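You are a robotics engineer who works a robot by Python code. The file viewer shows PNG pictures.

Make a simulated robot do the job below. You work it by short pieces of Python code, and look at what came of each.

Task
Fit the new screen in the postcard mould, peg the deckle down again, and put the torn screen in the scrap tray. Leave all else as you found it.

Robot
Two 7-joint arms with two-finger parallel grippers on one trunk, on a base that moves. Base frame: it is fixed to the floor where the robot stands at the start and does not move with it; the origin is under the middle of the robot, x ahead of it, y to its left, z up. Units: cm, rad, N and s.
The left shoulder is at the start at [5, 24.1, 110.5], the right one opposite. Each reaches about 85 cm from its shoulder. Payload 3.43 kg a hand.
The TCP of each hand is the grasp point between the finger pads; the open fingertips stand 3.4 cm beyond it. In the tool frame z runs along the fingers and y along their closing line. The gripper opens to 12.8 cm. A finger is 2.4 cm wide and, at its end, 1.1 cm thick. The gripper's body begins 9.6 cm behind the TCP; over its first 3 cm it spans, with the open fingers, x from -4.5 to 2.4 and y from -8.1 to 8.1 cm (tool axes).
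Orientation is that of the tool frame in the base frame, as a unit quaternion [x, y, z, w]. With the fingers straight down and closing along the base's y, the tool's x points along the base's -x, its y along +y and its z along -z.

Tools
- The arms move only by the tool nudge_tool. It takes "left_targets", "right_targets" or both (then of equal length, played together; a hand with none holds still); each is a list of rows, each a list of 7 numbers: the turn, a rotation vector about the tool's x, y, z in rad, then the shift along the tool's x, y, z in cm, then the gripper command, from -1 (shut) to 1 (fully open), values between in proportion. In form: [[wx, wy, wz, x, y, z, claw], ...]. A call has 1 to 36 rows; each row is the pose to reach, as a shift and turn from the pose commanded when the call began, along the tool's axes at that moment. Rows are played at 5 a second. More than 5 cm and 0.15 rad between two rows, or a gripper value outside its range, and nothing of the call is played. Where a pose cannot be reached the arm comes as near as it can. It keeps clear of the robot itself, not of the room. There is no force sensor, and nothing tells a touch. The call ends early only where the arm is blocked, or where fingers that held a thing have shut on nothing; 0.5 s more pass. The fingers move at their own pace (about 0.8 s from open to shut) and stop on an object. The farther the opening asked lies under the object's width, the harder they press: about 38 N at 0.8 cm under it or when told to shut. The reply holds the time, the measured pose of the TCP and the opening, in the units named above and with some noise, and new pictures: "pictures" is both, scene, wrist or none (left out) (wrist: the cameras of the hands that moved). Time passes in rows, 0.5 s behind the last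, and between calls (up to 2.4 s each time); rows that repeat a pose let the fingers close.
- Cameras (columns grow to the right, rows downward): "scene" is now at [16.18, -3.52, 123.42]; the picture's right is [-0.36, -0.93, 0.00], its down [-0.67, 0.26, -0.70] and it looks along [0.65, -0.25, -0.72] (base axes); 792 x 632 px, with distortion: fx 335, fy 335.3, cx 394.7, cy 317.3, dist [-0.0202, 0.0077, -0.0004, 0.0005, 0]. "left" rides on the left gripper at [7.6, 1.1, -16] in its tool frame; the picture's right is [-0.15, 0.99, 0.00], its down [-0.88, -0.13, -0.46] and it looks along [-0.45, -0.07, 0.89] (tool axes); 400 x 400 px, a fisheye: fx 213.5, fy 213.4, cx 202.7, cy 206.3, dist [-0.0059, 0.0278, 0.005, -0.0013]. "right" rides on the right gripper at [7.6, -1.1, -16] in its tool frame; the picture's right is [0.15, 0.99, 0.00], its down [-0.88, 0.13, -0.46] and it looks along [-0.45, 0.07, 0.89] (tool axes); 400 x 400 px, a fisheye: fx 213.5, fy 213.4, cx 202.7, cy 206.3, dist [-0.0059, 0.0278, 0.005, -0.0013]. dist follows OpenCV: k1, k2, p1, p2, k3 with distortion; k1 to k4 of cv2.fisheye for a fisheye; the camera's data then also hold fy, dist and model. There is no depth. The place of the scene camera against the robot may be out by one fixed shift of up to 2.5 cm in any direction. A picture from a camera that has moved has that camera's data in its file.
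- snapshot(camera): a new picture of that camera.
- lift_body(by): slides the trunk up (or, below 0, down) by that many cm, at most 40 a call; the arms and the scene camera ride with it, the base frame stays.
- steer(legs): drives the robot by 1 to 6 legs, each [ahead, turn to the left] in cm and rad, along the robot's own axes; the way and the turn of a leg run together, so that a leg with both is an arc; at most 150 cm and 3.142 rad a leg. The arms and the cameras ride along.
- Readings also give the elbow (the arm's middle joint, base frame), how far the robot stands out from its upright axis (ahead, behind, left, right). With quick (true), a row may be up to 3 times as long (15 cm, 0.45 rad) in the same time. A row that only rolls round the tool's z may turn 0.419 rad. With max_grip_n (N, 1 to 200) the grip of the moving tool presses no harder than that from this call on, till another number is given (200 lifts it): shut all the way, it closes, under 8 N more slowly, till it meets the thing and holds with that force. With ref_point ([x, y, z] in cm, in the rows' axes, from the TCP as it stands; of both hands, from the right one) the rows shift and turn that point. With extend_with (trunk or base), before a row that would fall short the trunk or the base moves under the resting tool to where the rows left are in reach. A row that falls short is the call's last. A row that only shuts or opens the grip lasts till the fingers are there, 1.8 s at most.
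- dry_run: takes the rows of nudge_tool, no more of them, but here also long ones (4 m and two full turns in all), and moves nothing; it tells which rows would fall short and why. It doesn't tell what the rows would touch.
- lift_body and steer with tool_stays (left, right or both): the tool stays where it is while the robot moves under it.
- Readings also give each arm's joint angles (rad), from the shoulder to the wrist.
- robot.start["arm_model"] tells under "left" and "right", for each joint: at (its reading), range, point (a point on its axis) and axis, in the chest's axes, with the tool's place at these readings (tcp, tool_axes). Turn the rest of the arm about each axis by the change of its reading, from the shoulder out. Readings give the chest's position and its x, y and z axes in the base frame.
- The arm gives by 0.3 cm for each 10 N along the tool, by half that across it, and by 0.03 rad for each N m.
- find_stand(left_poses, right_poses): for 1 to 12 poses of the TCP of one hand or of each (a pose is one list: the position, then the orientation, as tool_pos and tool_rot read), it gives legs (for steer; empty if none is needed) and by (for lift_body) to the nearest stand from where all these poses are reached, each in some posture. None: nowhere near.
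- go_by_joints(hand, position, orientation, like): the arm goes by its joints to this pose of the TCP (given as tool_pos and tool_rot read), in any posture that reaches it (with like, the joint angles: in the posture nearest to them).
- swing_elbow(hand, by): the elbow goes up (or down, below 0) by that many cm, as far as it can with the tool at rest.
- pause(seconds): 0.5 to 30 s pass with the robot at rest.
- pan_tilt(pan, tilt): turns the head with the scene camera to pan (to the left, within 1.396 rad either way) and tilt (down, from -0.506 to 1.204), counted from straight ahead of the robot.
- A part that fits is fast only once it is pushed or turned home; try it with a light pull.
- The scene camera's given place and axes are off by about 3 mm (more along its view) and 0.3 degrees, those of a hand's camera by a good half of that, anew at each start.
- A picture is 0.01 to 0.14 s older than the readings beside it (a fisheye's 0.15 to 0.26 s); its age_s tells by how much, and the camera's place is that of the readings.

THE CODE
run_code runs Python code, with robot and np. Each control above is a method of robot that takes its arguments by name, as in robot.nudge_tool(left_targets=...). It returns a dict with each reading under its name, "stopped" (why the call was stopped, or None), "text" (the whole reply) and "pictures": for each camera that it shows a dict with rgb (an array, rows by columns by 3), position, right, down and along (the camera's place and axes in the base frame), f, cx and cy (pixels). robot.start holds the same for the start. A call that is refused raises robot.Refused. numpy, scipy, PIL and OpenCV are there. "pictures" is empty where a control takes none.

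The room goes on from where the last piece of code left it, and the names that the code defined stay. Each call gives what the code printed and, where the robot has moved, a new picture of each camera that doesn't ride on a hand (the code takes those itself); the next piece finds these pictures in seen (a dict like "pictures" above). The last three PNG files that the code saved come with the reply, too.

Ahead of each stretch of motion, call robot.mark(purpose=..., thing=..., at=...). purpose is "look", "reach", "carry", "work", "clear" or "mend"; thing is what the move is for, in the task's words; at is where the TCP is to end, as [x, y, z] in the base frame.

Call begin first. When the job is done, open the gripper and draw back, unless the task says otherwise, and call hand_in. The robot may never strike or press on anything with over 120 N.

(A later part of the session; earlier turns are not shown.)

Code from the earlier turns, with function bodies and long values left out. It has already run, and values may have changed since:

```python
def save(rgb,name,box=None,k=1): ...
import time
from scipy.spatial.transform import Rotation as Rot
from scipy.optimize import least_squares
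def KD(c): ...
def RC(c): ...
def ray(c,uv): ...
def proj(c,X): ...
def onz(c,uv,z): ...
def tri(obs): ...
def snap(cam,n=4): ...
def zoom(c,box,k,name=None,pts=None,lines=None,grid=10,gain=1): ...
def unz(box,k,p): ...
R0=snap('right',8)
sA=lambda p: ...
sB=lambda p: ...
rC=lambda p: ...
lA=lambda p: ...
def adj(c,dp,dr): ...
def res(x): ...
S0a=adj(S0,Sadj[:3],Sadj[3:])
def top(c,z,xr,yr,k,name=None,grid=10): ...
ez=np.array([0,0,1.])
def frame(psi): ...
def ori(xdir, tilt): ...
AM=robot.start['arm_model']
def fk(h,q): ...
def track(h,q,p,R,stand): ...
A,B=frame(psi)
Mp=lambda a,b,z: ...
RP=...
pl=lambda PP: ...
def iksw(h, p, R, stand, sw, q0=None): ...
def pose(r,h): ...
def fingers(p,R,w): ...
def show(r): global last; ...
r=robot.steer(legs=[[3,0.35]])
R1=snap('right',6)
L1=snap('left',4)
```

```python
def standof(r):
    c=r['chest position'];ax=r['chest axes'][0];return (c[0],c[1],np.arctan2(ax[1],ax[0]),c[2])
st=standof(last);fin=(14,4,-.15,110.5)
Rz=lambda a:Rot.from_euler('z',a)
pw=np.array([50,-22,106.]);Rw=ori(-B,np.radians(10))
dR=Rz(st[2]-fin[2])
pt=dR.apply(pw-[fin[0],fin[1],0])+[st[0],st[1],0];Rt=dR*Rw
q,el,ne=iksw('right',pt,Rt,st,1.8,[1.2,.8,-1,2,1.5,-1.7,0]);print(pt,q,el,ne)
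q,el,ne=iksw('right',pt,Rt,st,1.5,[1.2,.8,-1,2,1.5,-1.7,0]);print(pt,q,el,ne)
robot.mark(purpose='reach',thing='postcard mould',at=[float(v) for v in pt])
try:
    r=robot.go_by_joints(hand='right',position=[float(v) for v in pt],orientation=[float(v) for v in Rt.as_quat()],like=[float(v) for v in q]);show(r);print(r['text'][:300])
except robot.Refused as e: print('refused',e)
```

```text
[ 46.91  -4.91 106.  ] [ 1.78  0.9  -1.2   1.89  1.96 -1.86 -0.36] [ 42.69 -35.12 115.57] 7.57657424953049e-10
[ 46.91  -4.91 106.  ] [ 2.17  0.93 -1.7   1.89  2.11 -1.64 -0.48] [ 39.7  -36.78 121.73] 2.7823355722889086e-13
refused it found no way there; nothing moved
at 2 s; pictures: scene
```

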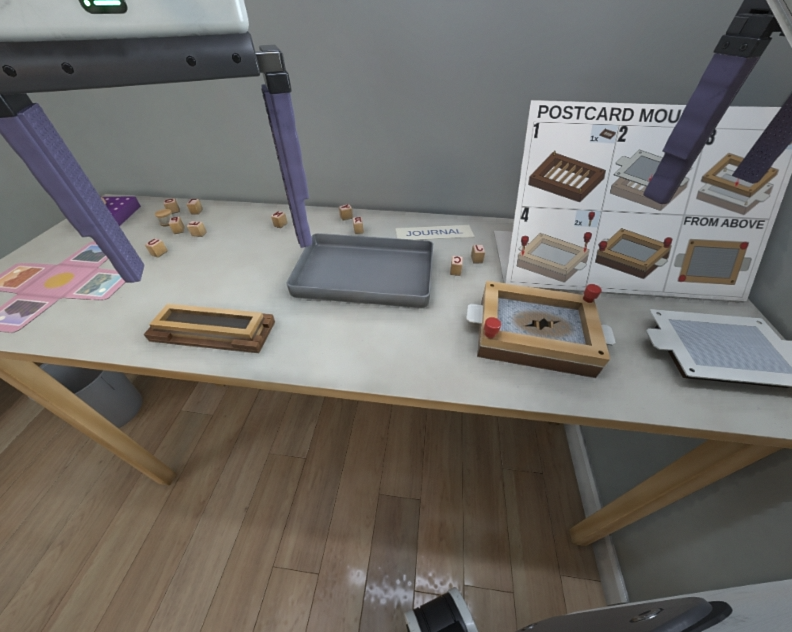

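```python
def fkv(h,Q):
    m=AM[h];n=len(Q);Rm=np.tile(np.eye(3),(n,1,1));t=np.zeros((n,3));pts=[]
    for i in range(7):
        p=np.array(m['point'][i]);a=np.array(m['axis'][i]);a=a/np.linalg.norm(a)
        pts.append(Rm@p+t)
        Ri=Rot.from_rotvec(np.outer(Q[:,i]-m['at'][i],a)).as_matrix()
        t=t+np.einsum('nij,nj->ni',Rm,p-Ri@p);Rm=Rm@Ri
    return Rm@np.array(m['tcp'])+t,Rm@np.array(m['tool_axes']).T,np.stack(pts,1)
def toW(P,st): return P@Rz(st[2]).as_matrix().T+[st[0],st[1],st[3]]
def segd(P,a,b):
    a=np.array(a,float);b=np.array(b,float);t=np.clip((P-a)@(b-a)/((b-a)@(b-a)+1e-9),0,1);return np.linalg.norm(P-a-t[...,None]*(b-a),axis=-1)
def roomd(W):
    wall=W[...,1]-(-58.5-0.13*(W[...,0]-24)); back=(94+0.13*W[...,1])-W[...,0]
    tab=np.maximum(W[...,2]-88.5,(43.5+.13*W[...,1])-W[...,0])
    card=np.maximum.reduce([66+.12*(W[...,1]+30)+.58*(W[...,2]-81.3)-W[...,0],W[...,1]+19,W[...,2]-108])
    return np.stack([wall,back,tab,card],-1)
qs=np.array(last['right_joint angles']);rg=np.array(AM['right']['range'])
def evalpath(qq,verbose=False):
    cost=0;pen=0
    for qa,qb in zip(qq[:-1],qq[1:]):
        Q=np.linspace(qa,qb,13);P,M,pts=fkv('right',Q)
        dev=segd(P,P[0],P[-1]).max();sink=min(P[0,2],P[-1,2])-P[:,2].min()
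        body=np.stack([pts[:,3],(pts[:,3]+pts[:,5])/2,pts[:,5],P-13*M[:,:,2],P],1);rad=np.array([7,6,6,11,8.])
        dr=(roomd(toW(body,st)).min(-1)-rad).min()
        ds=min((segd(body,[0,0,-60],[0,0,0])-15-rad).min(),(segd(body,[8,0,10],[8,0,18])-11-rad).min(),(segd(body,[43,.6,-3],[43,.6,22])-9-rad).min())
        Lp=np.linalg.norm(np.diff(P,axis=0),axis=1).sum()
        cost+=Lp+12*np.linalg.norm(qb-qa)
        pen+=max(0,dev-15)**2+max(0,sink-2)**2+max(0,6-dr)**2+max(0,2-ds)**2
        if verbose:print('dev',dev,'sink',sink,'room',dr,'self',ds,'len',Lp,'end',toW(P[-1],st),'el',toW(pts[-1,3],st),'dir',M[-1,:,2])
    return cost+20*pen
from scipy.optimize import minimize
pw=np.array([52,-27,106.]);pt=dR.apply(pw-[fin[0],fin[1],0])+[st[0],st[1],0]
qg,el,ne=iksw('right',pt,Rt,st,1.85,[1.2,.8,-1,2,1.5,-1.7,0]);print(qg,el)
rng=np.random.default_rng(0);out=[];t0=time.time()
for i in range(14):
    x0=np.clip(np.array([rng.uniform(-.2,2),rng.uniform(-.2,.6),rng.uniform(-1,1),rng.uniform(.4,2.2),rng.uniform(0,2),rng.uniform(-1,1),.7]),rg[:,0]+.1,rg[:,1]-.1)
    s=minimize(lambda x:evalpath([qs,x,qg]),x0,method='L-BFGS-B',bounds=rg+[.1,-.1],options=dict(maxiter=60));out.append((s.fun,s.x))
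    if time.time()-t0>40:break
out.sort(key=lambda o:o[0])
for f,x in out[:5]:print(f,x);evalpath([qs,x,qg],True)
```

```text
[ 1.75  0.96 -1.19  1.78  1.9  -1.91 -0.54] [ 41.98 -36.58 114.71]
263.41531985228096 [ 2.26 -0.26  0.62  0.13  0.63  1.2   0.96]
dev 15.39491827784318 sink 0.0 room 13.281713037117115 self 2.607618355317264 len 69.99806277009172 end [ 62.35  -9.34 164.37] el [ 34.35  -6.22 131.11] dir [ 0.16 -0.81  0.56]
dev 15.428571691643741 sink 0.0 room 9.499999999999943 self 2.607618355317264 len 107.24132774461712 end [ 51.06  -8.33 106.  ] el [ 41.98 -36.58 114.71] dir [ 0.02  0.17 -0.98]
263.70523017616 [ 2.27 -0.25  0.64  0.14  0.61  1.18  0.76]
dev 15.382907126792393 sink 0.0 room 13.281713037117115 self 3.0742205224874724 len 70.07980547245069 end [ 62.64  -9.8  164.65] el [ 34.42  -6.5  131.23] dir [ 0.17 -0.81  0.56]
dev 15.415813596766261 sink 0.0 room 9.499999999999943 self 2.901653744821356 len 107.56593932751932 end [ 51.06  -8.33 106.  ] el [ 41.98 -36.58 114.71] dir [ 0.02  0.17 -0.98]
263.88387565492616 [ 2.27 -0.25  0.65  0.13  0.61  1.18  0.7 ]
dev 15.396483366598558 sink 0.0 room 13.281713037117115 self 3.1598048752885113 len 70.1430755356816 end [ 62.68  -9.85 164.72] el [ 34.42  -6.56 131.27] dir [ 0.17 -0.81  0.56]
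dev 15.400190105899734 sink 0.0 room 9.499999999999943 self 2.922351256024047 len 107.5826554437513 end [ 51.06  -8.33 106.  ] el [ 41.98 -36.58 114.71] dir [ 0.02  0.17 -0.98]
263.8924014706785 [ 2.27 -0.26  0.61  0.13  0.66  1.2   0.71]
dev 15.397732530994112 sink 0.0 room 13.281713037117115 self 2.5720921554073293 len 70.06708282913124 end [ 62.43  -9.15 164.35] el [ 34.25  -6.16 131.16] dir [ 0.17 -0.81  0.56]
dev 15.43249400976007 sink 0.0 room 9.499999999999943 self 2.5720921554073293 len 107.20754624996914 end [ 51.06  -8.33 106.  ] el [ 41.98 -36.58 114.71] dir [ 0.02  0.17 -0.98]
263.9824456357556 [ 2.27 -0.25  0.65  0.13  0.6   1.18  0.66]
dev 15.392785730748356 sink 0.0 room 13.281713037117115 self 3.1837051039935638 len 70.11529956693443 end [ 62.71  -9.9  164.71] el [ 34.45  -6.58 131.26] dir [ 0.17 -0.81  0.56]
dev 15.402374814572207 sink 0.0 room 9.499999999999943 self 2.9431006404551496 len 107.59799778240699 end [ 51.06  -8.33 106.  ] el [ 41.98 -36.58 114.71] dir [ 0.02  0.17 -0.98]
at 2 s; pictures: none, as the robot has not moved
```

```python
out=[];t0=time.time()
seeds=[[[1.0,-.2,1.0,2.0,1.8,.9,1.2],[.2,.2,-.2,2.1,1.2,-.6,.5]],
[[.5,-.2,.7,2.0,1.8,.6,1.2],[.3,.4,-.4,2.1,1.2,-1,.2]],
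[[1.3,-.2,1.1,1.9,1.7,1.3,1.3],[.1,0,.3,2.1,1.6,0.1,.8],[.7,.6,-.6,2.1,1.4,-1.3,0]],
[[1.6,-.2,1.3,.6,1.3,1.2,1.3],[1.3,.1,-.5,.8,1.4,-.8,.3]]]
for sd in seeds:
    n=len(sd)
    s=minimize(lambda x:evalpath([qs,*x.reshape(-1,7),qg]),np.ravel(sd),method='L-BFGS-B',bounds=np.tile(rg+[.1,-.1],(n,1)),options=dict(maxiter=100));out.append((s.fun,s.x.reshape(-1,7)))
    print(s.fun,time.time()-t0);print(out[-1][1]);evalpath([qs,*out[-1][1],qg],True)
```

```text
1587.458252580932 6.1466779708862305
[[ 0.91 -0.3  -0.54  2.28  1.44  1.53  1.21]
 [-0.47  1.17  0.92  2.41  1.02 -0.5   0.44]]
dev 14.974176124643632 sink 0.0 room 1.1769211417435628 self 1.8914612891599845 len 47.867155608092 end [ 45.11 -13.8  129.61] el [35.   -2.45 93.87] dir [ 0.4  -0.87  0.28]
dev 10.44241445030709 sink 0.0 room 0.4401592042945808 self 1.8914612891599845 len 30.289173881122373 end [ 57.53 -14.93 118.49] el [ 22.3  -49.   100.46] dir [0.95 0.31 0.11]
dev 8.43696634305144 sink 2.152128121977464 room 2.2806539180144085 self 5.340671020905361 len 31.00653357367064 end [ 51.06  -8.33 106.  ] el [ 41.98 -36.58 114.71] dir [ 0.02  0.17 -0.98]
1326.318501872554 8.44225263595581
[[ 0.75 -0.3   0.04  2.19  1.47  0.87  1.04]
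 [-0.28  1.18  0.97  2.41  0.84 -0.36  0.29]]
dev 15.399634108585335 sink 0.9254542700033866 room 0.47291556521284406 self 3.6804342792754134 len 45.18013545880495 end [ 54.73 -24.3  129.01] el [33.09 -4.28 90.29] dir [ 0.2  -0.87  0.44]
dev 8.259359052800411 sink 0.34097750812650673 room 1.9710740953030168 self 7.179664449558668 len 25.34707852860796 end [ 53.06 -16.61 131.4 ] el [ 24.25 -48.43 100.31] dir [0.83 0.31 0.47]
dev 10.828307088260711 sink 0.5532102569221955 room 3.097648430172711 self 5.637121741394722 len 42.781898556301165 end [ 51.06  -8.33 106.  ] el [ 41.98 -36.58 114.71] dir [ 0.02  0.17 -0.98]
1159.2700715286105 17.858020305633545
[[ 1.3  -0.3  -0.22  2.41  1.35  1.27  1.35]
 [-0.63  0.03  1.11  2.41  0.99  0.22  0.7 ]
 [ 0.21  1.38  0.57  2.26  1.5  -1.12  0.08]]
dev 12.469543024888305 sink 0.0 room 9.171548786639434 self 1.790419145197383 len 44.84063725778553 end [ 33.69 -29.78 136.51] el [ 39.7   -1.33 104.67] dir [-0.01 -0.97  0.25]
dev 3.825537249523192 sink 0.0 room 0.015464367552219471 self 1.8275560195288065 len 33.33068460412261 end [ 42.84 -47.17 111.27] el [  0.34 -28.85  85.  ] dir [ 0.56 -0.56  0.61]
dev 7.083075693613397 sink 0.0 room 3.8019711026794596 self 7.531803528751805 len 42.38636819326913 end [ 56.36 -13.9  118.73] el [ 28.88 -48.2  106.27] dir [ 0.89  0.33 -0.32]
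dev 3.2480543973827856 sink 0.3225536641680513 room 3.9324537135663746 self 7.664049850360499 len 18.89037577643716 end [ 51.06  -8.33 106.  ] el [ 41.98 -36.58 114.71] dir [ 0.02  0.17 -0.98]
190.97468155720674 22.08761501312256
[[ 1.37 -0.3   0.66  1.41  1.05  0.84  1.18]
 [ 1.02  1.01  0.18  1.29  1.92 -1.32  0.14]]
dev 11.079884820498425 sink 0.0 room 10.760760209587474 self 2.6723337903509687 len 37.10532366255278 end [ 70.7  -32.57 130.45] el [ 40.96  -2.57 106.26] dir [ 0.07 -0.98  0.16]
dev 14.980323452067639 sink 0.0 room 5.969356915245299 self 2.6723337903509687 len 37.04537742781007 end [ 68.5  -24.74 129.76] el [ 38.9  -39.99 103.7 ] dir [0.75 0.65 0.12]
dev 8.598666117909241 sink 0.0 room 8.204480983449741 self 7.344082643862336 len 39.47807494437567 end [ 51.06  -8.33 106.  ] el [ 41.98 -36.58 114.71] dir [ 0.02  0.17 -0.98]
at 2 s; pictures: none, as the robot has not moved
```

```python
vias=out[-1][1]
evalpath([qs,vias[1]],True);evalpath([vias[0],qg],True)
fl=lambda v:[float(x) for x in v]
def gojq(h,q):
    st=standof(last);P,M,_,_=fk(h,q)
    r=robot.go_by_joints(hand=h,position=fl(toW(P,st)),orientation=fl((Rz(st[2])*Rot.from_matrix(M)).as_quat()),like=fl(q));show(r);return r
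try:
    gojq('right',vias[0])
except robot.Refused as e: print('refused',e)
```

```text
dev 46.39525036334532 sink 0.19760001457680654 room -15.470690907867656 self 8.413450400415371 len 122.10421734359696 end [ 68.5  -24.74 129.76] el [ 38.9  -39.99 103.7 ] dir [0.75 0.65 0.12]
dev 48.85650085239802 sink 0.0 room 9.499999999999943 self -7.73332365790918 len 128.72573139136443 end [ 51.06  -8.33 106.  ] el [ 41.98 -36.58 114.71] dir [ 0.02  0.17 -0.98]
refused it found no way there; nothing moved
at 2 s; pictures: scene
```

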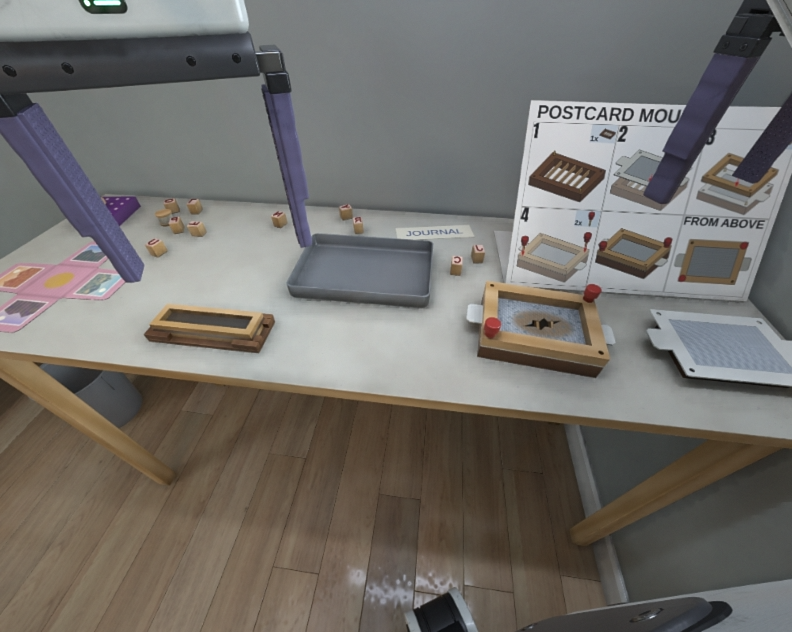

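```python
def row(p0,R0,p,R,w):
    return fl((R0.inv()*R).as_rotvec())+fl(R0.inv().apply(np.array(p)-p0))+[float(np.clip(w/6.4-1,-1,1))]
def qpose(h,q,st):
    P,M,_,_=fk(h,q);return toW(P,st),Rz(st[2])*Rot.from_matrix(M)
p0,Rr0=pose(last,'right')
def dryq(qq,n=6):
    Q=np.vstack([np.linspace(a,b,n+1)[1:] for a,b in zip(qq[:-1],qq[1:])])
    try: return robot.dry_run(right_targets=[row(p0,Rr0,*qpose('right',q,st),12.8) for q in Q])['text']
    except robot.Refused as e: return 'refused '+str(e)
print(dryq([qs,vias[0]]))
print(dryq([qs,*vias]))
print(dryq([qs,*vias,qg]))
print(robot.dry_run(right_targets=[row(p0,Rr0,pt,Rt,12.8)])['text'])
print(robot.dry_run(right_targets=[row(p0,Rr0,pt,Rr0,12.8)])['text'])
```

```text
every row is in reach
right hand would fall short: row 9 (row 9: the arm is stretched; short by 3.3 cm and 4.957 rad; another posture of the arm reaches the last pose; with extend_with the robot looks for a place from which the rows are in reach)
right hand would fall short: row 9 (row 9: the arm is stretched; short by 3.3 cm and 4.957 rad; another posture of the arm reaches the last pose; with extend_with the robot looks for a place from which the rows are in reach)
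right hand would fall short: row 1 (row 1: the arm would meet the robot's body; short by 3.5 cm and 0.227 rad; another posture of the arm reaches the last pose; with extend_with the robot looks for a place from which the rows are in reach)
right hand would fall short: row 1 (row 1: the arm would meet the robot's body; short by 7.1 cm and 0.0 rad; another posture of the arm reaches the last pose; with extend_with the robot looks for a place from which the rows are in reach)
at 2 s; pictures: scene
```

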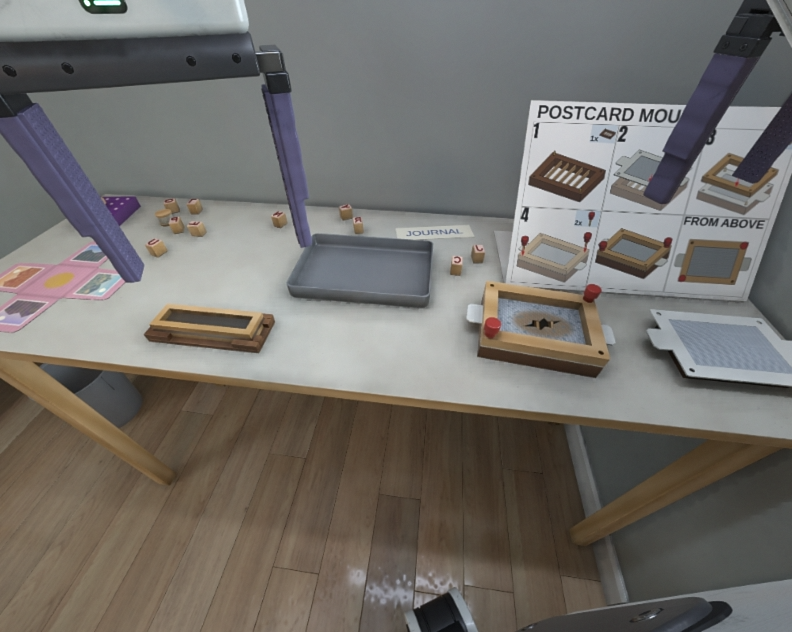

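```python
def unwrap(rows):
    prev=np.zeros(3)
    for r in rows:
        v=np.array(r[:3]);n=np.linalg.norm(v)
        if n>1e-6:
            v2=v*(n-2*np.pi)/n
            if np.linalg.norm(v2-prev)<np.linalg.norm(v-prev):v=v2
        r[:3]=fl(v);prev=v
    return rows
def dryp(PP):
    try: return robot.dry_run(right_targets=unwrap([row(p0,Rr0,p,R,12.8) for p,R in PP]))['text'][:150]
    except robot.Refused as e: return 'refused '+str(e)
tail=[(pt,Rt),(pt,Rz(-1.2)*Rt)]
Q=np.vstack([np.linspace(a,b,7)[1:] for a,b in zip([qs,*vias],[*vias,qg])])
print(dryp([qpose('right',q,st) for q in Q]+tail))
def viap(w,pitch,yaw,roll=0):
    R=Rz(st[2]+yaw)*Rot.from_euler('y',-pitch)*Rot.from_quat([0,1,0,0])*Rz(roll)
    return toW(np.array(w,float),st)+23.6*R.apply(ez),R
for w in [(45,-35,5),(55,-30,10),(50,-40,20),(60,-30,10),(35,-40,0)]:
    for pitch,yaw in[(1.0,0),(1.5,0),(1.5,-.7),(2.0,-.3)]:
        v=viap(w,pitch,yaw);print(w,pitch,yaw,v[0],dryp([v]+tail))
```

```text
right hand would fall short: row 20 (row 20: joint 3, 7 at its end (1 is at the shoulder); short by 0.1 cm and 0.977 rad; another posture of the arm r
(45, -35, 5) 1.0 0 [ 75.78  -9.95 102.79] right hand would fall short: row 2, 3 (row 2: the arm would meet the robot's body; short by 4.2 cm and 0.262 rad; another posture of the arm reaches t
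(45, -35, 5) 1.5 0 [ 79.24  -8.68 113.87] right hand would fall short: row 2, 3 (row 2: the arm would meet the robot's body; short by 2.9 cm and 0.192 rad; another posture of the arm reaches t
(45, -35, 5) 1.5 -0.7 [ 79.27 -24.82 113.87] right hand would fall short: row 1, 2, 3 (row 1: the arm would meet the robot's body; short by 6.8 cm and 0.419 rad; another posture of the arm reache
(45, -35, 5) 2.0 -0.3 [ 78.57 -15.68 125.36] right hand would fall short: row 1, 2, 3 (row 1: joint 5 at its end (1 is at the shoulder); short by 6.2 cm and 0.367 rad; another posture of the arm 
(55, -30, 10) 1.0 0 [ 83.45  -1.81 107.79] right hand would fall short: row 2, 3 (row 2: the arm would meet the robot's body; short by 6.2 cm and 0.314 rad; another posture of the arm reaches t
(55, -30, 10) 1.5 0 [ 86.91  -0.54 118.87] right hand would fall short: row 2, 3 (row 2: the arm would meet the robot's body; short by 4.2 cm and 0.209 rad; another posture of the arm reaches t
(55, -30, 10) 1.5 -0.7 [ 86.93 -16.69 118.87] right hand would fall short: row 2, 3 (row 2: the arm would meet the robot's body; short by 37.3 cm and 2.391 rad; another posture of the arm reaches 
(55, -30, 10) 2.0 -0.3 [ 86.24  -7.54 130.36] right hand would fall short: row 1, 2, 3 (row 1: the arm would meet the robot's body; short by 12.6 cm and 0.576 rad; another posture of the arm reach
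(50, -40, 20) 1.0 0 [ 82.2  -12.92 117.79] right hand would fall short: row 2, 3 (row 2: the arm would meet the robot's body; short by 3.3 cm and 0.157 rad; another posture of the arm reaches t
(50, -40, 20) 1.5 0 [ 85.66 -11.65 128.87] right hand would fall short: row 2, 3 (row 2: the arm would meet the robot's body; short by 3.7 cm and 0.175 rad; another posture of the arm reaches t
(50, -40, 20) 1.5 -0.7 [ 85.68 -27.8  128.87] right hand would fall short: row 2, 3 (row 2: the arm would meet the robot's body; short by 3.4 cm and 0.175 rad; another posture of the arm reaches t
(50, -40, 20) 2.0 -0.3 [ 84.99 -18.65 140.36] right hand would fall short: row 1, 2, 3 (row 1: joint 5 at its end (1 is at the shoulder); short by 3.4 cm and 0.14 rad; another posture of the arm r
(60, -30, 10) 1.0 0 [ 88.15  -0.09 107.79] right hand would fall short: row 2, 3 (row 2: the arm would meet the robot's body; short by 5.9 cm and 0.262 rad; another posture of the arm reaches t
(60, -30, 10) 1.5 0 [ 91.6    1.18 118.87] right hand would fall short: row 2, 3 (row 2: the arm would meet the robot's body; short by 4.8 cm and 0.209 rad; another posture of the arm reaches t
(60, -30, 10) 1.5 -0.7 [ 91.63 -14.97 118.87] right hand would fall short: row 1, 2, 3 (row 1: the arm would meet the robot's body; short by 8.5 cm and 0.332 rad; another posture of the arm reache
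(60, -30, 10) 2.0 -0.3 [ 90.93  -5.82 130.36] right hand would fall short: row 1, 2, 3 (row 1: the arm would meet the robot's body; short by 13.9 cm and 0.576 rad; another posture of the arm reach
(35, -40, 0) 1.0 0 [ 68.12 -18.09  97.79] right hand would fall short: row 2, 3 (row 2: the arm would meet the robot's body; short by 3.3 cm and 0.244 rad; another posture of the arm reaches t
(35, -40, 0) 1.5 0 [ 71.57 -16.82 108.87] right hand would fall short: row 2, 3 (row 2: the arm would meet the robot's body; short by 2.1 cm and 0.175 rad; another posture of the arm reaches t
(35, -40, 0) 1.5 -0.7 [ 71.6  -32.96 108.87] right hand would fall short: row 1, 2, 3 (row 1: the arm would meet the robot's body; short by 2.4 cm and 0.227 rad; another posture of the arm reache
(35, -40, 0) 2.0 -0.3 [ 70.9  -23.82 120.36] right hand would fall short: row 1, 2, 3 (row 1: joint 3, 5 at its end (1 is at the shoulder); short by 2.1 cm and 0.192 rad; another posture of the a
at 2 s; pictures: scene
```

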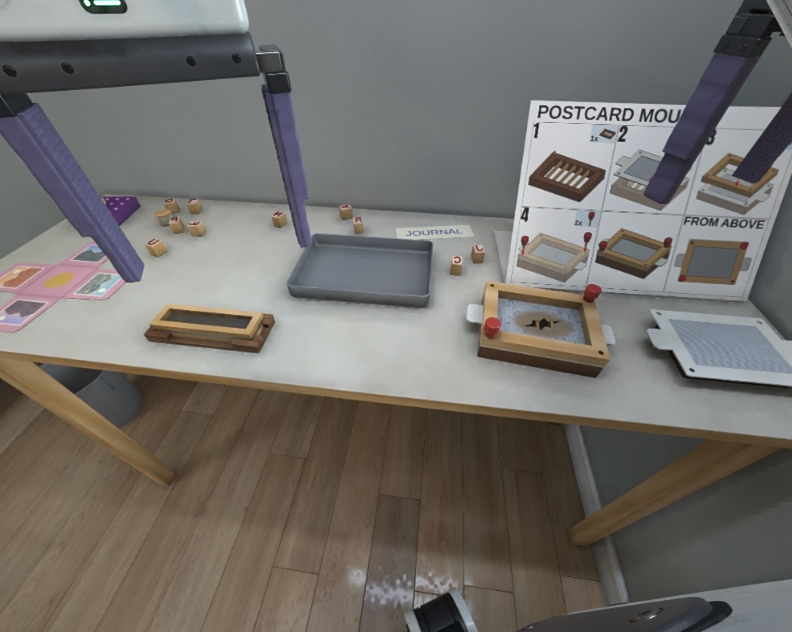

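```python
bd=rg+[.15,-.15];bd[1,0]=-.10
out=[]
for sd in [vias,[[1.6,-.1,1.0,.8,1.0,.9,1.3],[1.3,.6,-.3,.8,1.6,-1.1,.2]],[[1.2,-.1,.7,1.7,1.3,.7,1.3],[.9,.8,0,1.6,1.6,-1.2,.2]]]:
    sd=np.clip(sd,bd[:,0],bd[:,1])
    s=minimize(lambda x:evalpath([qs,*x.reshape(-1,7),qg]),np.ravel(sd),method='L-BFGS-B',bounds=np.tile(bd,(2,1)),options=dict(maxiter=150));out.append((s.fun,s.x.reshape(-1,7)))
    print(s.fun);print(out[-1][1]);evalpath([qs,*out[-1][1],qg],True)
```

```text
194.10147534339228
[[ 1.36 -0.1   0.61  1.34  1.08  0.81  1.18]
 [ 0.98  1.05  0.22  1.34  1.92 -1.29  0.14]]
dev 12.527492516151476 sink 0.0 room 7.2296842218732635 self 7.170273047766486 len 41.18007833779548 end [ 70.61 -38.97 132.68] el [ 43.92  -7.95 105.76] dir [-0.03 -0.97  0.26]
dev 12.908256754268658 sink 0.0 room 5.9541516587697885 self 7.985933065964701 len 35.974026606660445 end [ 67.67 -25.8  130.44] el [ 37.99 -41.   103.69] dir [0.77 0.63 0.12]
dev 8.485475421999801 sink 0.0 room 8.19092011914816 self 7.38628767234805 len 39.94318318927747 end [ 51.06  -8.33 106.  ] el [ 41.98 -36.58 114.71] dir [ 0.02  0.17 -0.98]
194.82932508733018
[[ 1.27 -0.1   0.43  1.28  1.05  0.91  1.19]
 [ 1.05  1.03  0.04  1.45  1.75 -1.27  0.16]]
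dev 14.734197862232465 sink 0.0 room 7.734804812971447 self 6.993132940671892 len 45.335088961107225 end [ 72.14 -31.81 132.95] el [ 43.32  -7.83 103.23] dir [ 0.   -0.93  0.37]
dev 13.472513632114559 sink 0.0 room 5.954241048657366 self 8.17031604465702 len 37.794584797429096 end [ 69.   -20.15 127.96] el [ 38.84 -40.32 104.48] dir [ 0.81  0.59 -0.05]
dev 7.2451032615295485 sink 0.0 room 8.975555496180618 self 7.447874651231764 len 35.20884235656127 end [ 51.06  -8.33 106.  ] el [ 41.98 -36.58 114.71] dir [ 0.02  0.17 -0.98]
193.66232928578123
[[ 1.38 -0.1   0.54  1.33  1.22  0.85  1.15]
 [ 0.94  1.13  0.14  1.33  2.01 -1.22  0.14]]
dev 12.773812809592348 sink 0.0 room 8.262029124962652 self 7.170376386737768 len 42.57867054729376 end [ 71.78 -36.6  134.12] el [ 43.96  -7.81 106.36] dir [ 0.05 -0.97  0.24]
dev 11.29713193084188 sink 0.0 room 5.969514683162856 self 7.810164896625427 len 34.378277016929076 end [ 68.29 -26.39 129.64] el [ 36.42 -42.81 104.51] dir [0.79 0.61 0.1 ]
dev 7.740803603770123 sink 0.0 room 9.012894870766559 self 7.602402831469973 len 39.27925986546768 end [ 51.06  -8.33 106.  ] el [ 41.98 -36.58 114.71] dir [ 0.02  0.17 -0.98]
at 2 s; pictures: none, as the robot has not moved
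```

```python
vias=out[2][1]
robot.mark(purpose='reach',thing='postcard mould',at=fl(pt))
try:
    for q in [*vias,qg]:
        r=gojq('right',q)
        if r['stopped'] or np.abs(np.array(r['right_joint angles'])-q).max()>.35: print('posture differs');break
except robot.Refused as e: print('refused',e)
```

```text
refused it found no way there; nothing moved
at 2 s; pictures: scene
```

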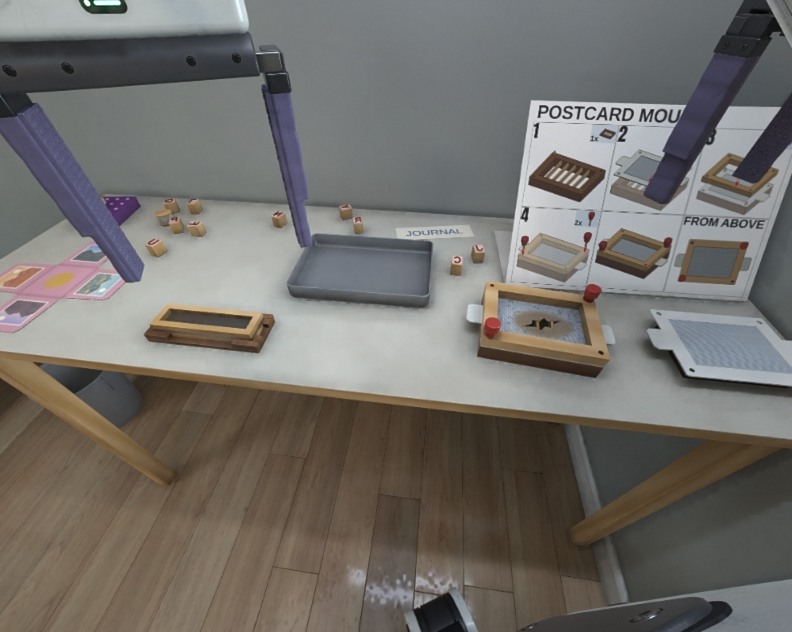

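```python
from scipy.interpolate import CubicSpline
def jpath(qq,n=24,smooth=True):
    qq=np.array(qq);s=np.r_[0,np.cumsum(np.linalg.norm(np.diff(qq,axis=0),axis=1))];t=np.linspace(0,s[-1],n+1)[1:]
    return CubicSpline(s,qq,bc_type='natural')(t) if smooth else np.array([np.interp(t,s,qq[:,j]) for j in range(7)]).T
def simp(PP,q,st,h='right'):
    o=[]
    for p,R in PP:
        q,el,ne=track(h,q,p,R,st);o.append(np.r_[q,el,ne])
    return np.array(o)
for f,v in out:
    for sm in(True,False):
        t0=time.time();PP=[qpose('right',q,st) for q in jpath([qs,*v,qg],24,sm)]
        print(dryp(PP+tail[1:]),time.time()-t0);print(simp(PP,qs,st)[[5,11,17,23]])
```

```text
right hand would fall short: row 25 (row 25: joint 3, 7 at its end (1 is at the shoulder); short by 0.1 cm and 0.977 rad; another posture of the arm r 0.3261988162994385
[[  1.66  -0.33   1.12   1.35   0.39   0.67   1.57  40.86  -2.28 114.15   0.  ]
 [  0.83   0.89  -0.01   1.25   0.58   0.08   2.09  38.99 -37.46  98.9    0.  ]
 [  1.47   1.44  -0.79   1.39  -0.67   1.14   2.94  31.7  -47.03 111.4    0.  ]
 [  1.68   0.94  -1.09   1.78  -1.27   1.96   2.62  42.47 -36.05 113.55   0.  ]]
right hand would fall short: row 25 (row 25: joint 3, 7 at its end (1 is at the shoulder); short by 0.1 cm and 0.977 rad; another posture of the arm r 0.2554497718811035
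[[  1.65  -0.29   1.11   1.35   0.45   0.66   1.54  41.5   -3.17 113.94   0.  ]
 [  1.07   0.82   0.04   1.34   0.61   0.05   1.94  41.97 -34.9  102.16   0.  ]
 [  1.71   1.39  -1.09   1.41  -0.64   1.05   2.91  32.79 -46.29 112.44   0.  ]
 [  1.87   0.98  -1.35   1.78  -1.19   1.84   2.57  41.19 -37.25 116.54   0.  ]]
right hand would fall short: row 25 (row 25: joint 3, 7 at its end (1 is at the shoulder); short by 0.1 cm and 0.977 rad; another posture of the arm r 0.32284045219421387
[[  1.64  -0.4    1.08   1.3    0.33   0.83   1.62  39.55  -0.47 113.43   0.  ]
 [  0.92   0.61   0.07   1.28   0.26  -0.01   2.03  41.98 -29.85  96.72   0.  ]
 [  2.2    1.42  -1.64   1.48  -0.73   0.93   2.98  31.31 -47.01 114.28   0.  ]
 [  2.2    0.98  -1.78   1.78  -1.05   1.67   2.49  38.9  -38.12 121.35   0.  ]]
right hand would fall short: row 25 (row 25: joint 3, 7 at its end (1 is at the shoulder); short by 0.1 cm and 0.977 rad; another posture of the arm r 0.2906301021575928
[[  1.65  -0.34   1.09   1.31   0.38   0.79   1.6   40.7   -2.02 113.92   0.  ]
 [  1.14   0.58   0.08   1.36   0.32  -0.01   1.93  44.59 -28.02 101.64   0.  ]
 [  2.16   1.39  -1.63   1.48  -0.71   0.89   2.97  32.13 -46.47 114.63   0.  ]
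 [  2.21   0.98  -1.79   1.78  -1.05   1.67   2.49  38.86 -38.12 121.44   0.  ]]
right hand would fall short: row 25 (row 25: joint 3, 7 at its end (1 is at the shoulder); short by 0.2 cm and 0.977 rad; another posture of the arm r 0.27062273025512695
[[  1.73  -0.37   1.14   1.35   0.47   0.66   1.55  39.78  -1.31 115.97   0.  ]
 [  0.86   0.86  -0.     1.24   0.63   0.09   2.06  39.63 -36.55  98.89   0.  ]
 [  1.5    1.46  -0.84   1.38  -0.67   1.12   2.97  31.21 -47.31 111.49   0.  ]
 [  1.69   0.94  -1.11   1.78  -1.26   1.95   2.61  42.36 -36.17 113.8    0.  ]]
right hand would fall short: row 25 (row 25: joint 3, 7 at its end (1 is at the shoulder); short by 0.1 cm and 0.977 rad; another posture of the arm r 0.24477410316467285
[[  1.72  -0.33   1.13   1.35   0.53   0.65   1.52  40.71  -2.48 115.8    0.  ]
 [  1.09   0.79   0.04   1.33   0.65   0.06   1.92  42.43 -34.1  102.27   0.  ]
 [  1.72   1.41  -1.13   1.4   -0.62   1.04   2.93  32.34 -46.59 112.35   0.  ]
 [  1.88   0.98  -1.37   1.78  -1.18   1.84   2.57  41.1  -37.31 116.74   0.  ]]
at 2 s; pictures: scene
```

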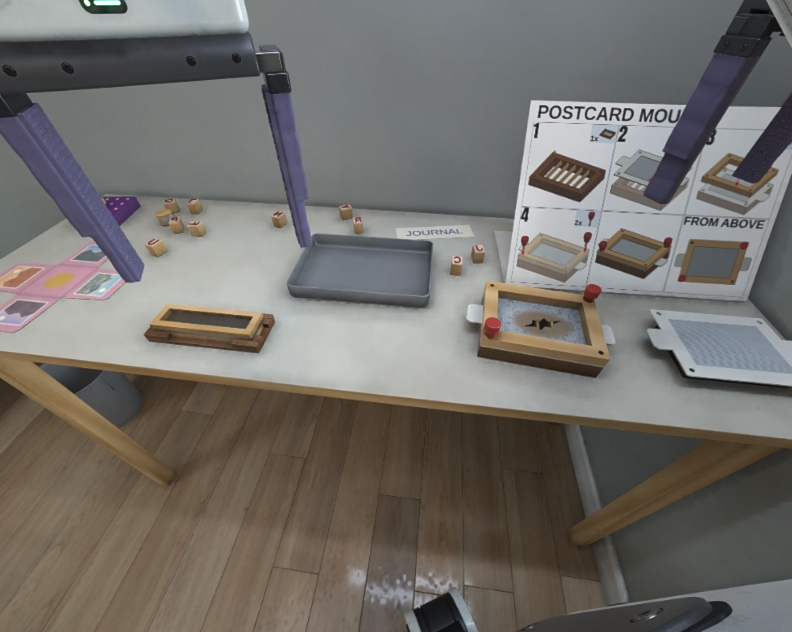

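```python
def check(Q):
    P,M,pts=fkv('right',np.vstack([qs,Q]))
    body=np.stack([pts[:,3],(pts[:,3]+pts[:,5])/2,pts[:,5],P-13*M[:,:,2],P],1);rad=np.array([7,6,6,11,8.])
    dr=(roomd(toW(body,st)).min(-1)-rad).min()
    R=Rot.from_matrix(M);rot=(R[:-1].inv()*R[1:]).magnitude().sum()
    return np.linalg.norm(np.diff(P,axis=0),axis=1).sum(),rot,dr
def nullc(Q):
    # how far the joint path is from least-motion tracking
    c=0
    for qa,qb in zip(Q[:-1],Q[1:]):
        P,M,pts,axs=fk('right',(qa+qb)/2);J=np.vstack([np.cross(axs,P-pts).T/30,axs.T]);n=np.linalg.svd(J)[2][-1];c+=(n@(qb-qa))**2
    return c*len(Q)
def axv(Q):
    m=AM['right'];n=len(Q);Rm=np.tile(np.eye(3),(n,1,1));o=[]
    for i in range(7):
        a=np.array(m['axis'][i]);o.append(Rm@a);Rm=Rm@Rot.from_rotvec(np.outer(Q[:,i]-m['at'][i],a)).as_matrix()
    return np.stack(o,1)
def obj(x):
    Q=jpath([qs,*x.reshape(-1,7),qg],20);Lp,rot,dr=check(Q);Q=np.vstack([qs,Q]);Qm=(Q[1:]+Q[:-1])/2;dQ=np.diff(Q,axis=0)
    P,M,pts=fkv('right',Qm);ax=axv(Qm);J=np.concatenate([np.cross(ax,P[:,None]-pts)/30,ax],2).transpose(0,2,1)
    u,sv,vt=np.linalg.svd(J);nc=((vt[:,-1]*dQ).sum(1)**2).sum()*20
    return Lp+15*rot+10*np.linalg.norm(dQ,axis=1).sum()+60*nc+10*max(0,6-dr)**2+3000*(np.maximum(0,-.21-Q[:,1])**2).sum()+3000*(np.maximum(0,.18-sv[:,-1])**2).sum()
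cands=[]
for sd in [[[1.5,-.1,.9,1.35,.5,.6,1.5],[1.0,.8,-.1,1.4,.9,-.9,.8]],[[1.5,-.1,.9,1.0,.8,.6,1.2],[1.2,.5,-.3,1.0,1.2,-.9,.3]]]:
    s=minimize(obj,np.ravel(sd),method='L-BFGS-B',options=dict(maxiter=80));v=s.x.reshape(-1,7);Q=jpath([qs,*v,qg],24)
    PP=[qpose('right',q,st) for q in Q];cands.append((v,PP))
    print(s.fun,v,check(Q));print(dryp(PP+tail[1:]));o=simp(PP,qs,st);print(np.c_[o,[p for p,R in PP]][2::3])
```

```text
319.2920133255543 [[ 1.2   0.25  0.09  1.44  0.32 -0.24  1.57]
 [ 1.34  0.82 -0.5   1.6   0.67 -0.33  1.37]] (np.float64(137.56906603256195), np.float64(7.285135315727068), np.float64(5.365039203598485))
every row is in reach
[[  1.79  -0.22   1.22   1.46   0.56   0.9    1.75  42.12  -5.46 117.83   0.    58.67 -49.64 124.68]
 [  1.42  -0.15   0.78   1.39   0.28   0.26   1.73  43.61  -6.82 107.19   0.    71.75 -35.76 141.49]
 [  1.21   0.12   0.26   1.41   0.22  -0.16   1.69  44.9  -14.15 101.5    0.    77.57 -17.39 143.89]
 [  1.27   0.6   -0.29   1.53   0.44  -0.29   1.57  45.45 -27.69 104.72   0.    72.75  -8.49 146.31]
 [  1.48   1.03  -0.8    1.66   0.81  -0.39   1.29  40.96 -38.61 110.41   0.    72.49  -6.92 138.67]
 [  1.62   1.16  -1.07   1.74   1.22  -0.75   0.75  38.55 -41.46 112.22   0.    73.2   -7.26 124.38]
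 [  1.7    1.1   -1.17   1.77   1.57  -1.29   0.13  39.53 -40.23 113.33   0.    65.1   -5.56 111.3 ]
 [  1.78   0.96  -1.22   1.78   1.92  -1.9   -0.55  41.8  -36.75 115.14   0.    51.06  -8.33 106.  ]]
319.2818955719018 [[ 1.2   0.24  0.1   1.44  0.32 -0.25  1.55]
 [ 1.35  0.81 -0.51  1.6   0.67 -0.34  1.33]] (np.float64(137.81932366112534), np.float64(7.2782383923136145), np.float64(5.322299258707353))
every row is in reach
[[  1.79  -0.22   1.22   1.46   0.56   0.9    1.75  42.1   -5.43 117.82   0.    58.59 -49.67 124.49]
 [  1.42  -0.15   0.78   1.4    0.28   0.26   1.72  43.56  -6.72 107.21   0.    71.68 -35.96 141.29]
 [  1.21   0.11   0.27   1.41   0.21  -0.17   1.67  44.85 -13.88 101.49   0.    77.59 -17.46 143.79]
 [  1.27   0.59  -0.28   1.52   0.43  -0.29   1.54  45.55 -27.21 104.63   0.    72.92  -8.26 146.27]
 [  1.48   1.01  -0.8    1.65   0.81  -0.39   1.26  41.23 -38.23 110.37   0.    72.62  -6.6  138.86]
 [  1.62   1.15  -1.06   1.73   1.22  -0.75   0.73  38.76 -41.23 112.25   0.    73.37  -7.   124.62]
 [  1.7    1.1   -1.17   1.76   1.57  -1.28   0.12  39.63 -40.1  113.36   0.    65.24  -5.39 111.44]
 [  1.78   0.96  -1.23   1.78   1.92  -1.9   -0.55  41.8  -36.76 115.14   0.    51.06  -8.33 106.  ]]
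at 2 s; pictures: scene
```

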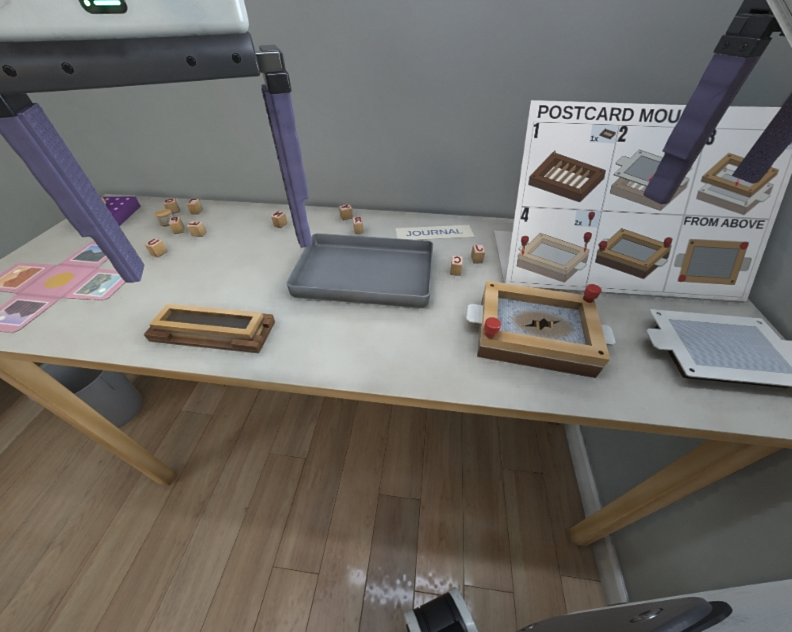

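```python
from scipy.spatial.transform import RotationSpline, Slerp
PP=cands[0][1];kn=[5,11,17]
Rm0=[PP[k][1] for k in kn]
x0=np.concatenate([np.r_[(PP[k][0]-23.6*PP[k][1].apply(ez))/30,0,0,0] for k in kn])
def tpath(x,n=24):
    x=x.reshape(-1,6);t=np.linspace(0,1,len(x)+2)
    W=np.vstack([p0-23.6*Rr0.apply(ez),x[:,:3]*30,pt-23.6*Rt.apply(ez)])
    RR=Rot.concatenate([Rr0]+[Rot.from_rotvec(v[3:])*R for v,R in zip(x,Rm0)]+[Rt])
    s=np.linspace(0,1,n+1);R=RotationSpline(t,RR)(s);P=CubicSpline(t,W,bc_type='natural')(s)+23.6*R.apply(ez)
    return P,R
def tcost(x,v=False):
    P,R=tpath(x);Lp=np.linalg.norm(np.diff(P,axis=0),axis=1).sum();rot=(R[:-1].inv()*R[1:]).magnitude().sum()
    dr=min(roomd(P).min()-8,roomd(P-13*R.apply(ez)).min()-11)
    if v:print('len',Lp,'rot',rot,'room',dr)
    return Lp+20*rot+10*max(0,5-dr)**2
def good(x):
    P,R=tpath(x,20);return dryp([(P[i],R[i]) for i in range(1,21)]+tail[1:]).startswith('every')
from scipy.optimize import approx_fprime
xb=x0.copy();cb=tcost(xb,True);print(good(xb))
def search(T):
    global xb,cb
    t0=time.time();g=approx_fprime(xb,tcost,1e-4);n=0
    while time.time()-t0<T:
        d=-g/np.linalg.norm(g)*(rng.random(18)<.6)+rng.normal(size=18)*.2;x=xb+d*rng.choice([.08,.2,.35]);c=tcost(x)
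        if c<cb-.5:
            n+=1
            if good(x): xb,cb=x,c;g=approx_fprime(xb,tcost,1e-4)
    print(n,cb);tcost(xb,True)
search(50)
```

```text
len 133.9947478762 rot 7.138316983651516 room 7.599051097368218
True
116 189.62010275402181
len 51.658278392348365 rot 6.898091218083673 room 9.5
at 2 s; pictures: scene
```

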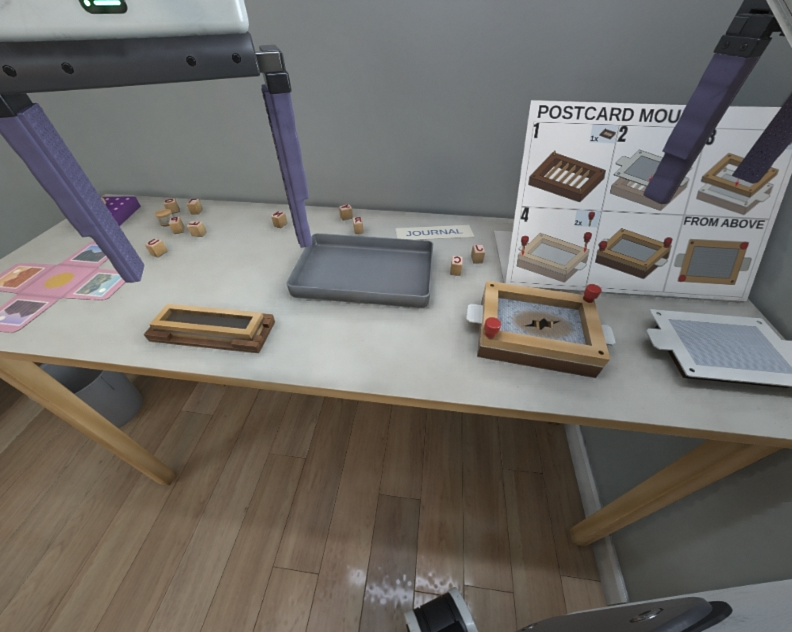

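```python
xb1=xb.copy()
def rep(x):
    P,R=tpath(x);PP=[(P[i],R[i]) for i in range(1,25)];o=simp(PP,qs,st);print(np.c_[o,P[1:],R[1:].apply(ez)][1::2]);print(check(o[:,:7]))
rep(xb1)
search(70);xb2=xb.copy();rep(xb2)
```

```text
[[  1.63  -0.4    1.11   1.71   0.93   1.6    1.51  39.59  -0.48 113.13   0.18  52.34 -31.65 108.34  -0.15  -0.6   -0.79]
 [  1.07  -0.4    0.43   1.66   0.97   1.6    1.25  36.57  -0.64  98.41   0.    54.59 -28.62 114.62  -0.08  -0.97  -0.25]
 [  0.86  -0.38   0.21   1.65   0.83   1.25   1.12  33.78  -1.92  93.1    0.    58.66 -22.58 121.33   0.14  -0.94   0.31]
 [  0.62  -0.28   0.11   1.84   0.83   0.82   1.01  30.6   -5.9   87.33   0.    60.56 -18.75 123.7    0.36  -0.66   0.65]
 [  0.39  -0.14   0.16   2.11   0.91   0.32   0.92  27.11 -11.97  82.83   0.    60.05 -17.78 123.69   0.52  -0.29   0.8 ]
 [  0.27   0.06   0.36   2.3    0.97  -0.23   0.94  26.2  -19.18  81.28   0.    58.95 -16.76 123.39   0.63   0.15   0.76]
 [  0.24   0.51   0.49   2.35   1.11  -0.66   0.98  28.8  -32.61  85.12   0.    58.49 -14.17 122.33   0.69   0.56   0.46]
 [  0.26   0.98   0.55   2.24   1.49  -1.01   0.75  30.38 -43.04  95.11   0.    57.4  -13.19 119.71   0.64   0.77  -0.02]
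 [  0.41   1.37   0.37   2.08   1.84  -1.23   0.39  30.07 -47.6  106.14   0.    55.27 -13.63 117.1    0.49   0.75  -0.44]
 [  0.17   1.89   0.32   1.97   2.31  -1.12  -0.17  26.05 -47.72 121.07   0.    52.54 -12.17 114.05   0.28   0.64  -0.71]
 [ -0.17   2.14   0.51   1.9    2.45  -1.23  -0.58  29.   -42.86 127.41   0.    50.46  -9.65 109.99   0.07   0.46  -0.88]
 [ -0.43   2.39   0.62   1.78   2.43  -1.35  -0.91  33.3  -35.66 131.16   0.    51.06  -8.33 106.    -0.05   0.17  -0.98]]
(np.float64(58.096939713691164), np.float64(6.924576982422219), np.float64(-0.711406446842858))
153 182.48105388138242
len 45.85883264117676 rot 6.831111062010283 room 8.27176049485169
[[  1.78  -0.4    1.36   1.66   0.78   1.54   1.66  39.11  -0.82 117.07   0.2   52.45 -31.18 107.19  -0.21  -0.57  -0.79]
 [  1.1   -0.4    0.52   1.56   0.88   1.68   1.33  36.88  -0.69  98.87   0.    54.1  -28.33 112.23  -0.21  -0.94  -0.26]
 [  0.85  -0.4    0.3    1.57   0.7    1.37   1.18  33.37  -1.57  93.05   0.    57.64 -23.03 117.95   0.01  -0.96   0.29]
 [  0.53  -0.37   0.17   1.83   0.65   0.89   1.05  27.56  -4.42  86.58   0.    59.21 -19.38 119.19   0.32  -0.71   0.63]
 [  0.22  -0.27   0.17   2.16   0.7    0.36   0.98  21.08 -10.03  81.71   0.    58.32 -18.04 117.87   0.58  -0.34   0.74]
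 [  0.04  -0.02   0.33   2.4    0.77  -0.15   1.02  18.9  -19.32  79.64   0.    56.95 -16.99 117.3    0.72   0.1    0.68]
 [ -0.02   0.57   0.52   2.42   1.05  -0.48   1.07  22.99 -36.4   84.93   0.    57.05 -14.84 118.31   0.73   0.54   0.43]
 [ -0.04   1.09   0.68   2.21   1.71  -0.76   0.59  26.39 -46.32  97.19   0.    57.28 -13.69 118.64   0.6    0.8    0.03]
 [  0.1    1.48   0.54   1.95   2.12  -1.07   0.1   28.27 -48.75 108.84   0.    56.5  -13.82 117.63   0.4    0.84  -0.38]
 [ -0.06   1.85   0.51   1.82   2.41  -1.2   -0.36  28.16 -47.31 119.77   0.    54.18 -12.66 114.66   0.18   0.71  -0.68]
 [ -0.26   2.1    0.59   1.81   2.46  -1.3   -0.66  30.44 -42.94 126.05   0.    51.67 -10.3  110.27   0.02   0.49  -0.87]
 [ -0.45   2.36   0.66   1.78   2.4   -1.37  -0.89  33.71 -36.02 130.52   0.    51.06  -8.33 106.    -0.05   0.17  -0.98]]
(np.float64(53.77835511115771), np.float64(6.8682973800953935), np.float64(0.5204482822468961))
at 2 s; pictures: scene
```

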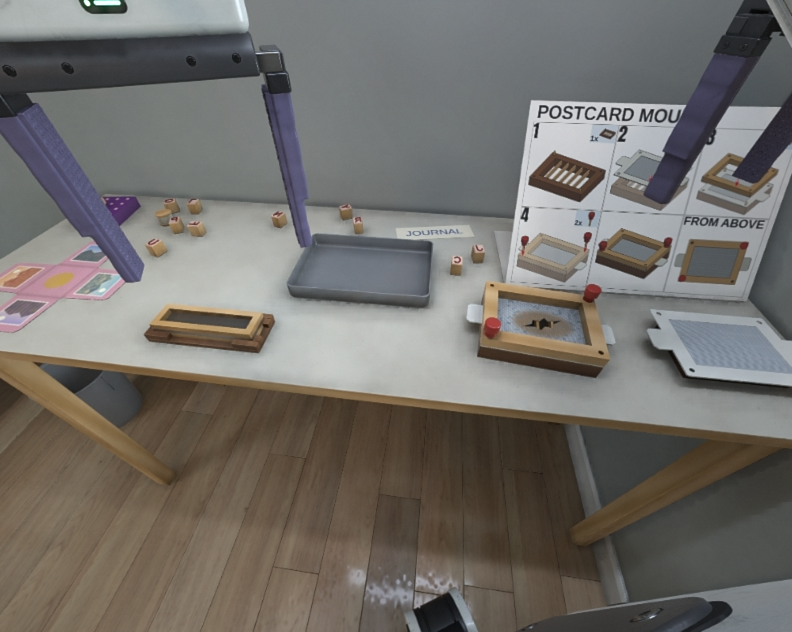

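```python
for a in(.3,.45,.6):
    x=x0+(xb1-x0)*a;print(a,good(x));rep(x)
```

```text
0.3 True
[[  1.95  -0.36   1.47   1.58   0.69   1.2    1.62  38.55  -2.37 121.79   0.    56.19 -41.14 112.26  -0.05  -0.7   -0.71]
 [  1.58  -0.4    1.1    1.55   0.57   0.8    1.52  39.67  -0.44 111.68   0.    62.53 -41.67 124.48   0.12  -0.99  -0.03]
 [  1.31  -0.34   0.78   1.54   0.36   0.44   1.55  39.98  -1.77 104.42   0.    68.17 -32.33 135.67   0.33  -0.76   0.55]
 [  1.11  -0.17   0.45   1.61   0.25   0.15   1.58  40.91  -6.52  98.48   0.    69.61 -21.92 140.77   0.44  -0.36   0.82]
 [  0.98   0.11   0.2    1.73   0.24  -0.12   1.59  42.19 -14.71  95.09   0.    68.83 -14.83 141.66   0.52   0.02   0.86]
 [  0.93   0.48  -0.01   1.84   0.35  -0.35   1.57  42.61 -25.71  95.73   0.    68.55 -10.91 139.66   0.61   0.31   0.73]
 [  0.98   0.89  -0.24   1.89   0.62  -0.53   1.46  40.52 -36.68 101.12   0.    69.77  -9.56 134.79   0.74   0.51   0.45]
 [  1.15   1.16  -0.5    1.88   1.04  -0.68   1.07  37.58 -42.19 106.74   0.    70.25  -9.73 128.45   0.79   0.6    0.1 ]
 [  1.28   1.19  -0.61   1.86   1.37  -0.96   0.59  37.28 -42.72 108.48   0.    68.13  -8.81 122.09   0.71   0.66  -0.24]
 [  1.36   1.13  -0.68   1.85   1.6   -1.3    0.17  38.88 -41.12 109.09   0.    62.56  -5.9  115.58   0.47   0.68  -0.55]
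 [  1.45   1.01  -0.77   1.83   1.75  -1.67  -0.19  41.21 -38.25 109.83   0.    55.45  -5.1  109.48   0.16   0.53  -0.83]
 [  1.61   0.91  -0.99   1.78   1.84  -2.01  -0.51  42.94 -35.4  112.35   0.    51.06  -8.33 106.    -0.05   0.17  -0.98]]
(np.float64(107.19090699001173), np.float64(7.025387426917368), np.float64(-0.688694839393861))
0.45 True
[[  1.92  -0.4    1.44   1.61   0.71   1.26   1.61  38.08  -1.22 120.8    0.    55.34 -39.14 111.39  -0.07  -0.68  -0.73]
 [  1.42  -0.4    0.9    1.59   0.77   0.99   1.39  39.39  -0.33 107.32   0.    60.85 -39.03 122.33   0.08  -0.99  -0.08]
 [  1.19  -0.36   0.64   1.59   0.59   0.6    1.35  38.7   -1.49 101.2    0.    66.26 -30.46 132.67   0.29  -0.81   0.5 ]
 [  1.01  -0.24   0.42   1.69   0.48   0.24   1.33  38.66  -5.02  96.06   0.    67.8  -21.37 137.3    0.43  -0.43   0.79]
 [  0.88  -0.02   0.27   1.85   0.45  -0.1    1.31  39.33 -11.56  92.2    0.    66.99 -15.49 138.     0.52  -0.05   0.85]
 [  0.8    0.31   0.16   1.97   0.52  -0.4    1.29  40.22 -21.65  91.33   0.    66.47 -12.15 136.26   0.62   0.28   0.74]
 [  0.78   0.71   0.04   2.01   0.75  -0.65   1.2   39.66 -33.27  95.37   0.    67.38 -10.54 132.1    0.73   0.52   0.45]
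 [  0.87   1.04  -0.11   1.97   1.11  -0.85   0.92  37.59 -40.72 101.82   0.    67.61 -10.42 126.54   0.76   0.64   0.07]
 [  1.05   1.12  -0.27   1.92   1.39  -1.15   0.52  37.59 -41.88 105.29   0.    65.49  -9.7  120.97   0.67   0.68  -0.28]
 [  1.21   1.06  -0.42   1.88   1.57  -1.48   0.16  39.56 -40.   106.59   0.    60.44  -7.13 115.18   0.43   0.68  -0.59]
 [  1.33   0.94  -0.57   1.84   1.71  -1.82  -0.16  42.01 -36.79 107.57   0.    54.37  -6.05 109.56   0.14   0.52  -0.84]
 [  1.61   0.91  -0.99   1.78   1.84  -2.01  -0.51  42.94 -35.4  112.35   0.    51.06  -8.33 106.    -0.05   0.17  -0.98]]
(np.float64(93.7459934054726), np.float64(6.983062640319169), np.float64(-4.261309366123342))
0.6 True
[[  1.71  -0.4    1.18   1.64   0.92   1.44   1.49  39.36  -0.62 115.34   0.    54.51 -37.12 110.54  -0.09  -0.66  -0.75]
 [  1.3   -0.4    0.74   1.62   0.87   1.16   1.32  38.74  -0.36 104.12   0.    59.16 -36.31 120.2    0.04  -0.99  -0.13]
 [  1.08  -0.37   0.51   1.63   0.72   0.77   1.24  37.33  -1.46  98.42   0.    64.27 -28.47 129.63   0.26  -0.85   0.45]
 [  0.91  -0.28   0.36   1.75   0.63   0.36   1.17  36.37  -4.39  93.53   0.    65.92 -20.76 133.73   0.42  -0.5    0.76]
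 [  0.76  -0.12   0.29   1.94   0.6   -0.04   1.14  36.12  -9.7   89.55   0.    65.13 -16.14 134.24   0.52  -0.11   0.85]
 [  0.67   0.18   0.26   2.08   0.64  -0.41   1.14  37.12 -18.97  87.95   0.    64.4  -13.39 132.82   0.62   0.24   0.75]
 [  0.65   0.59   0.21   2.11   0.84  -0.73   1.07  37.83 -30.98  91.36   0.    64.97 -11.53 129.42   0.72   0.53   0.45]
 [  0.71   0.95   0.12   2.06   1.18  -0.98   0.83  36.97 -39.54  98.31   0.    64.92 -11.13 124.65   0.74   0.68   0.05]
 [  0.93   1.1   -0.09   1.97   1.45  -1.27   0.49  37.2  -41.78 103.56   0.    62.78 -10.67 119.87   0.63   0.71  -0.33]
 [  1.15   1.04  -0.29   1.91   1.6   -1.6    0.15  39.55 -39.79 105.62   0.    58.3   -8.43 114.82   0.39   0.67  -0.63]
 [  1.28   0.92  -0.48   1.86   1.71  -1.9   -0.15  42.24 -36.25 106.71   0.    53.3   -7.02 109.66   0.12   0.5   -0.86]
 [  1.61   0.91  -0.99   1.78   1.84  -2.01  -0.51  42.94 -35.4  112.35   0.    51.06  -8.33 106.    -0.05   0.17  -0.98]]
(np.float64(80.40756322843195), np.float64(6.949010917000734), np.float64(-4.4339928236826225))
at 2 s; pictures: scene
```

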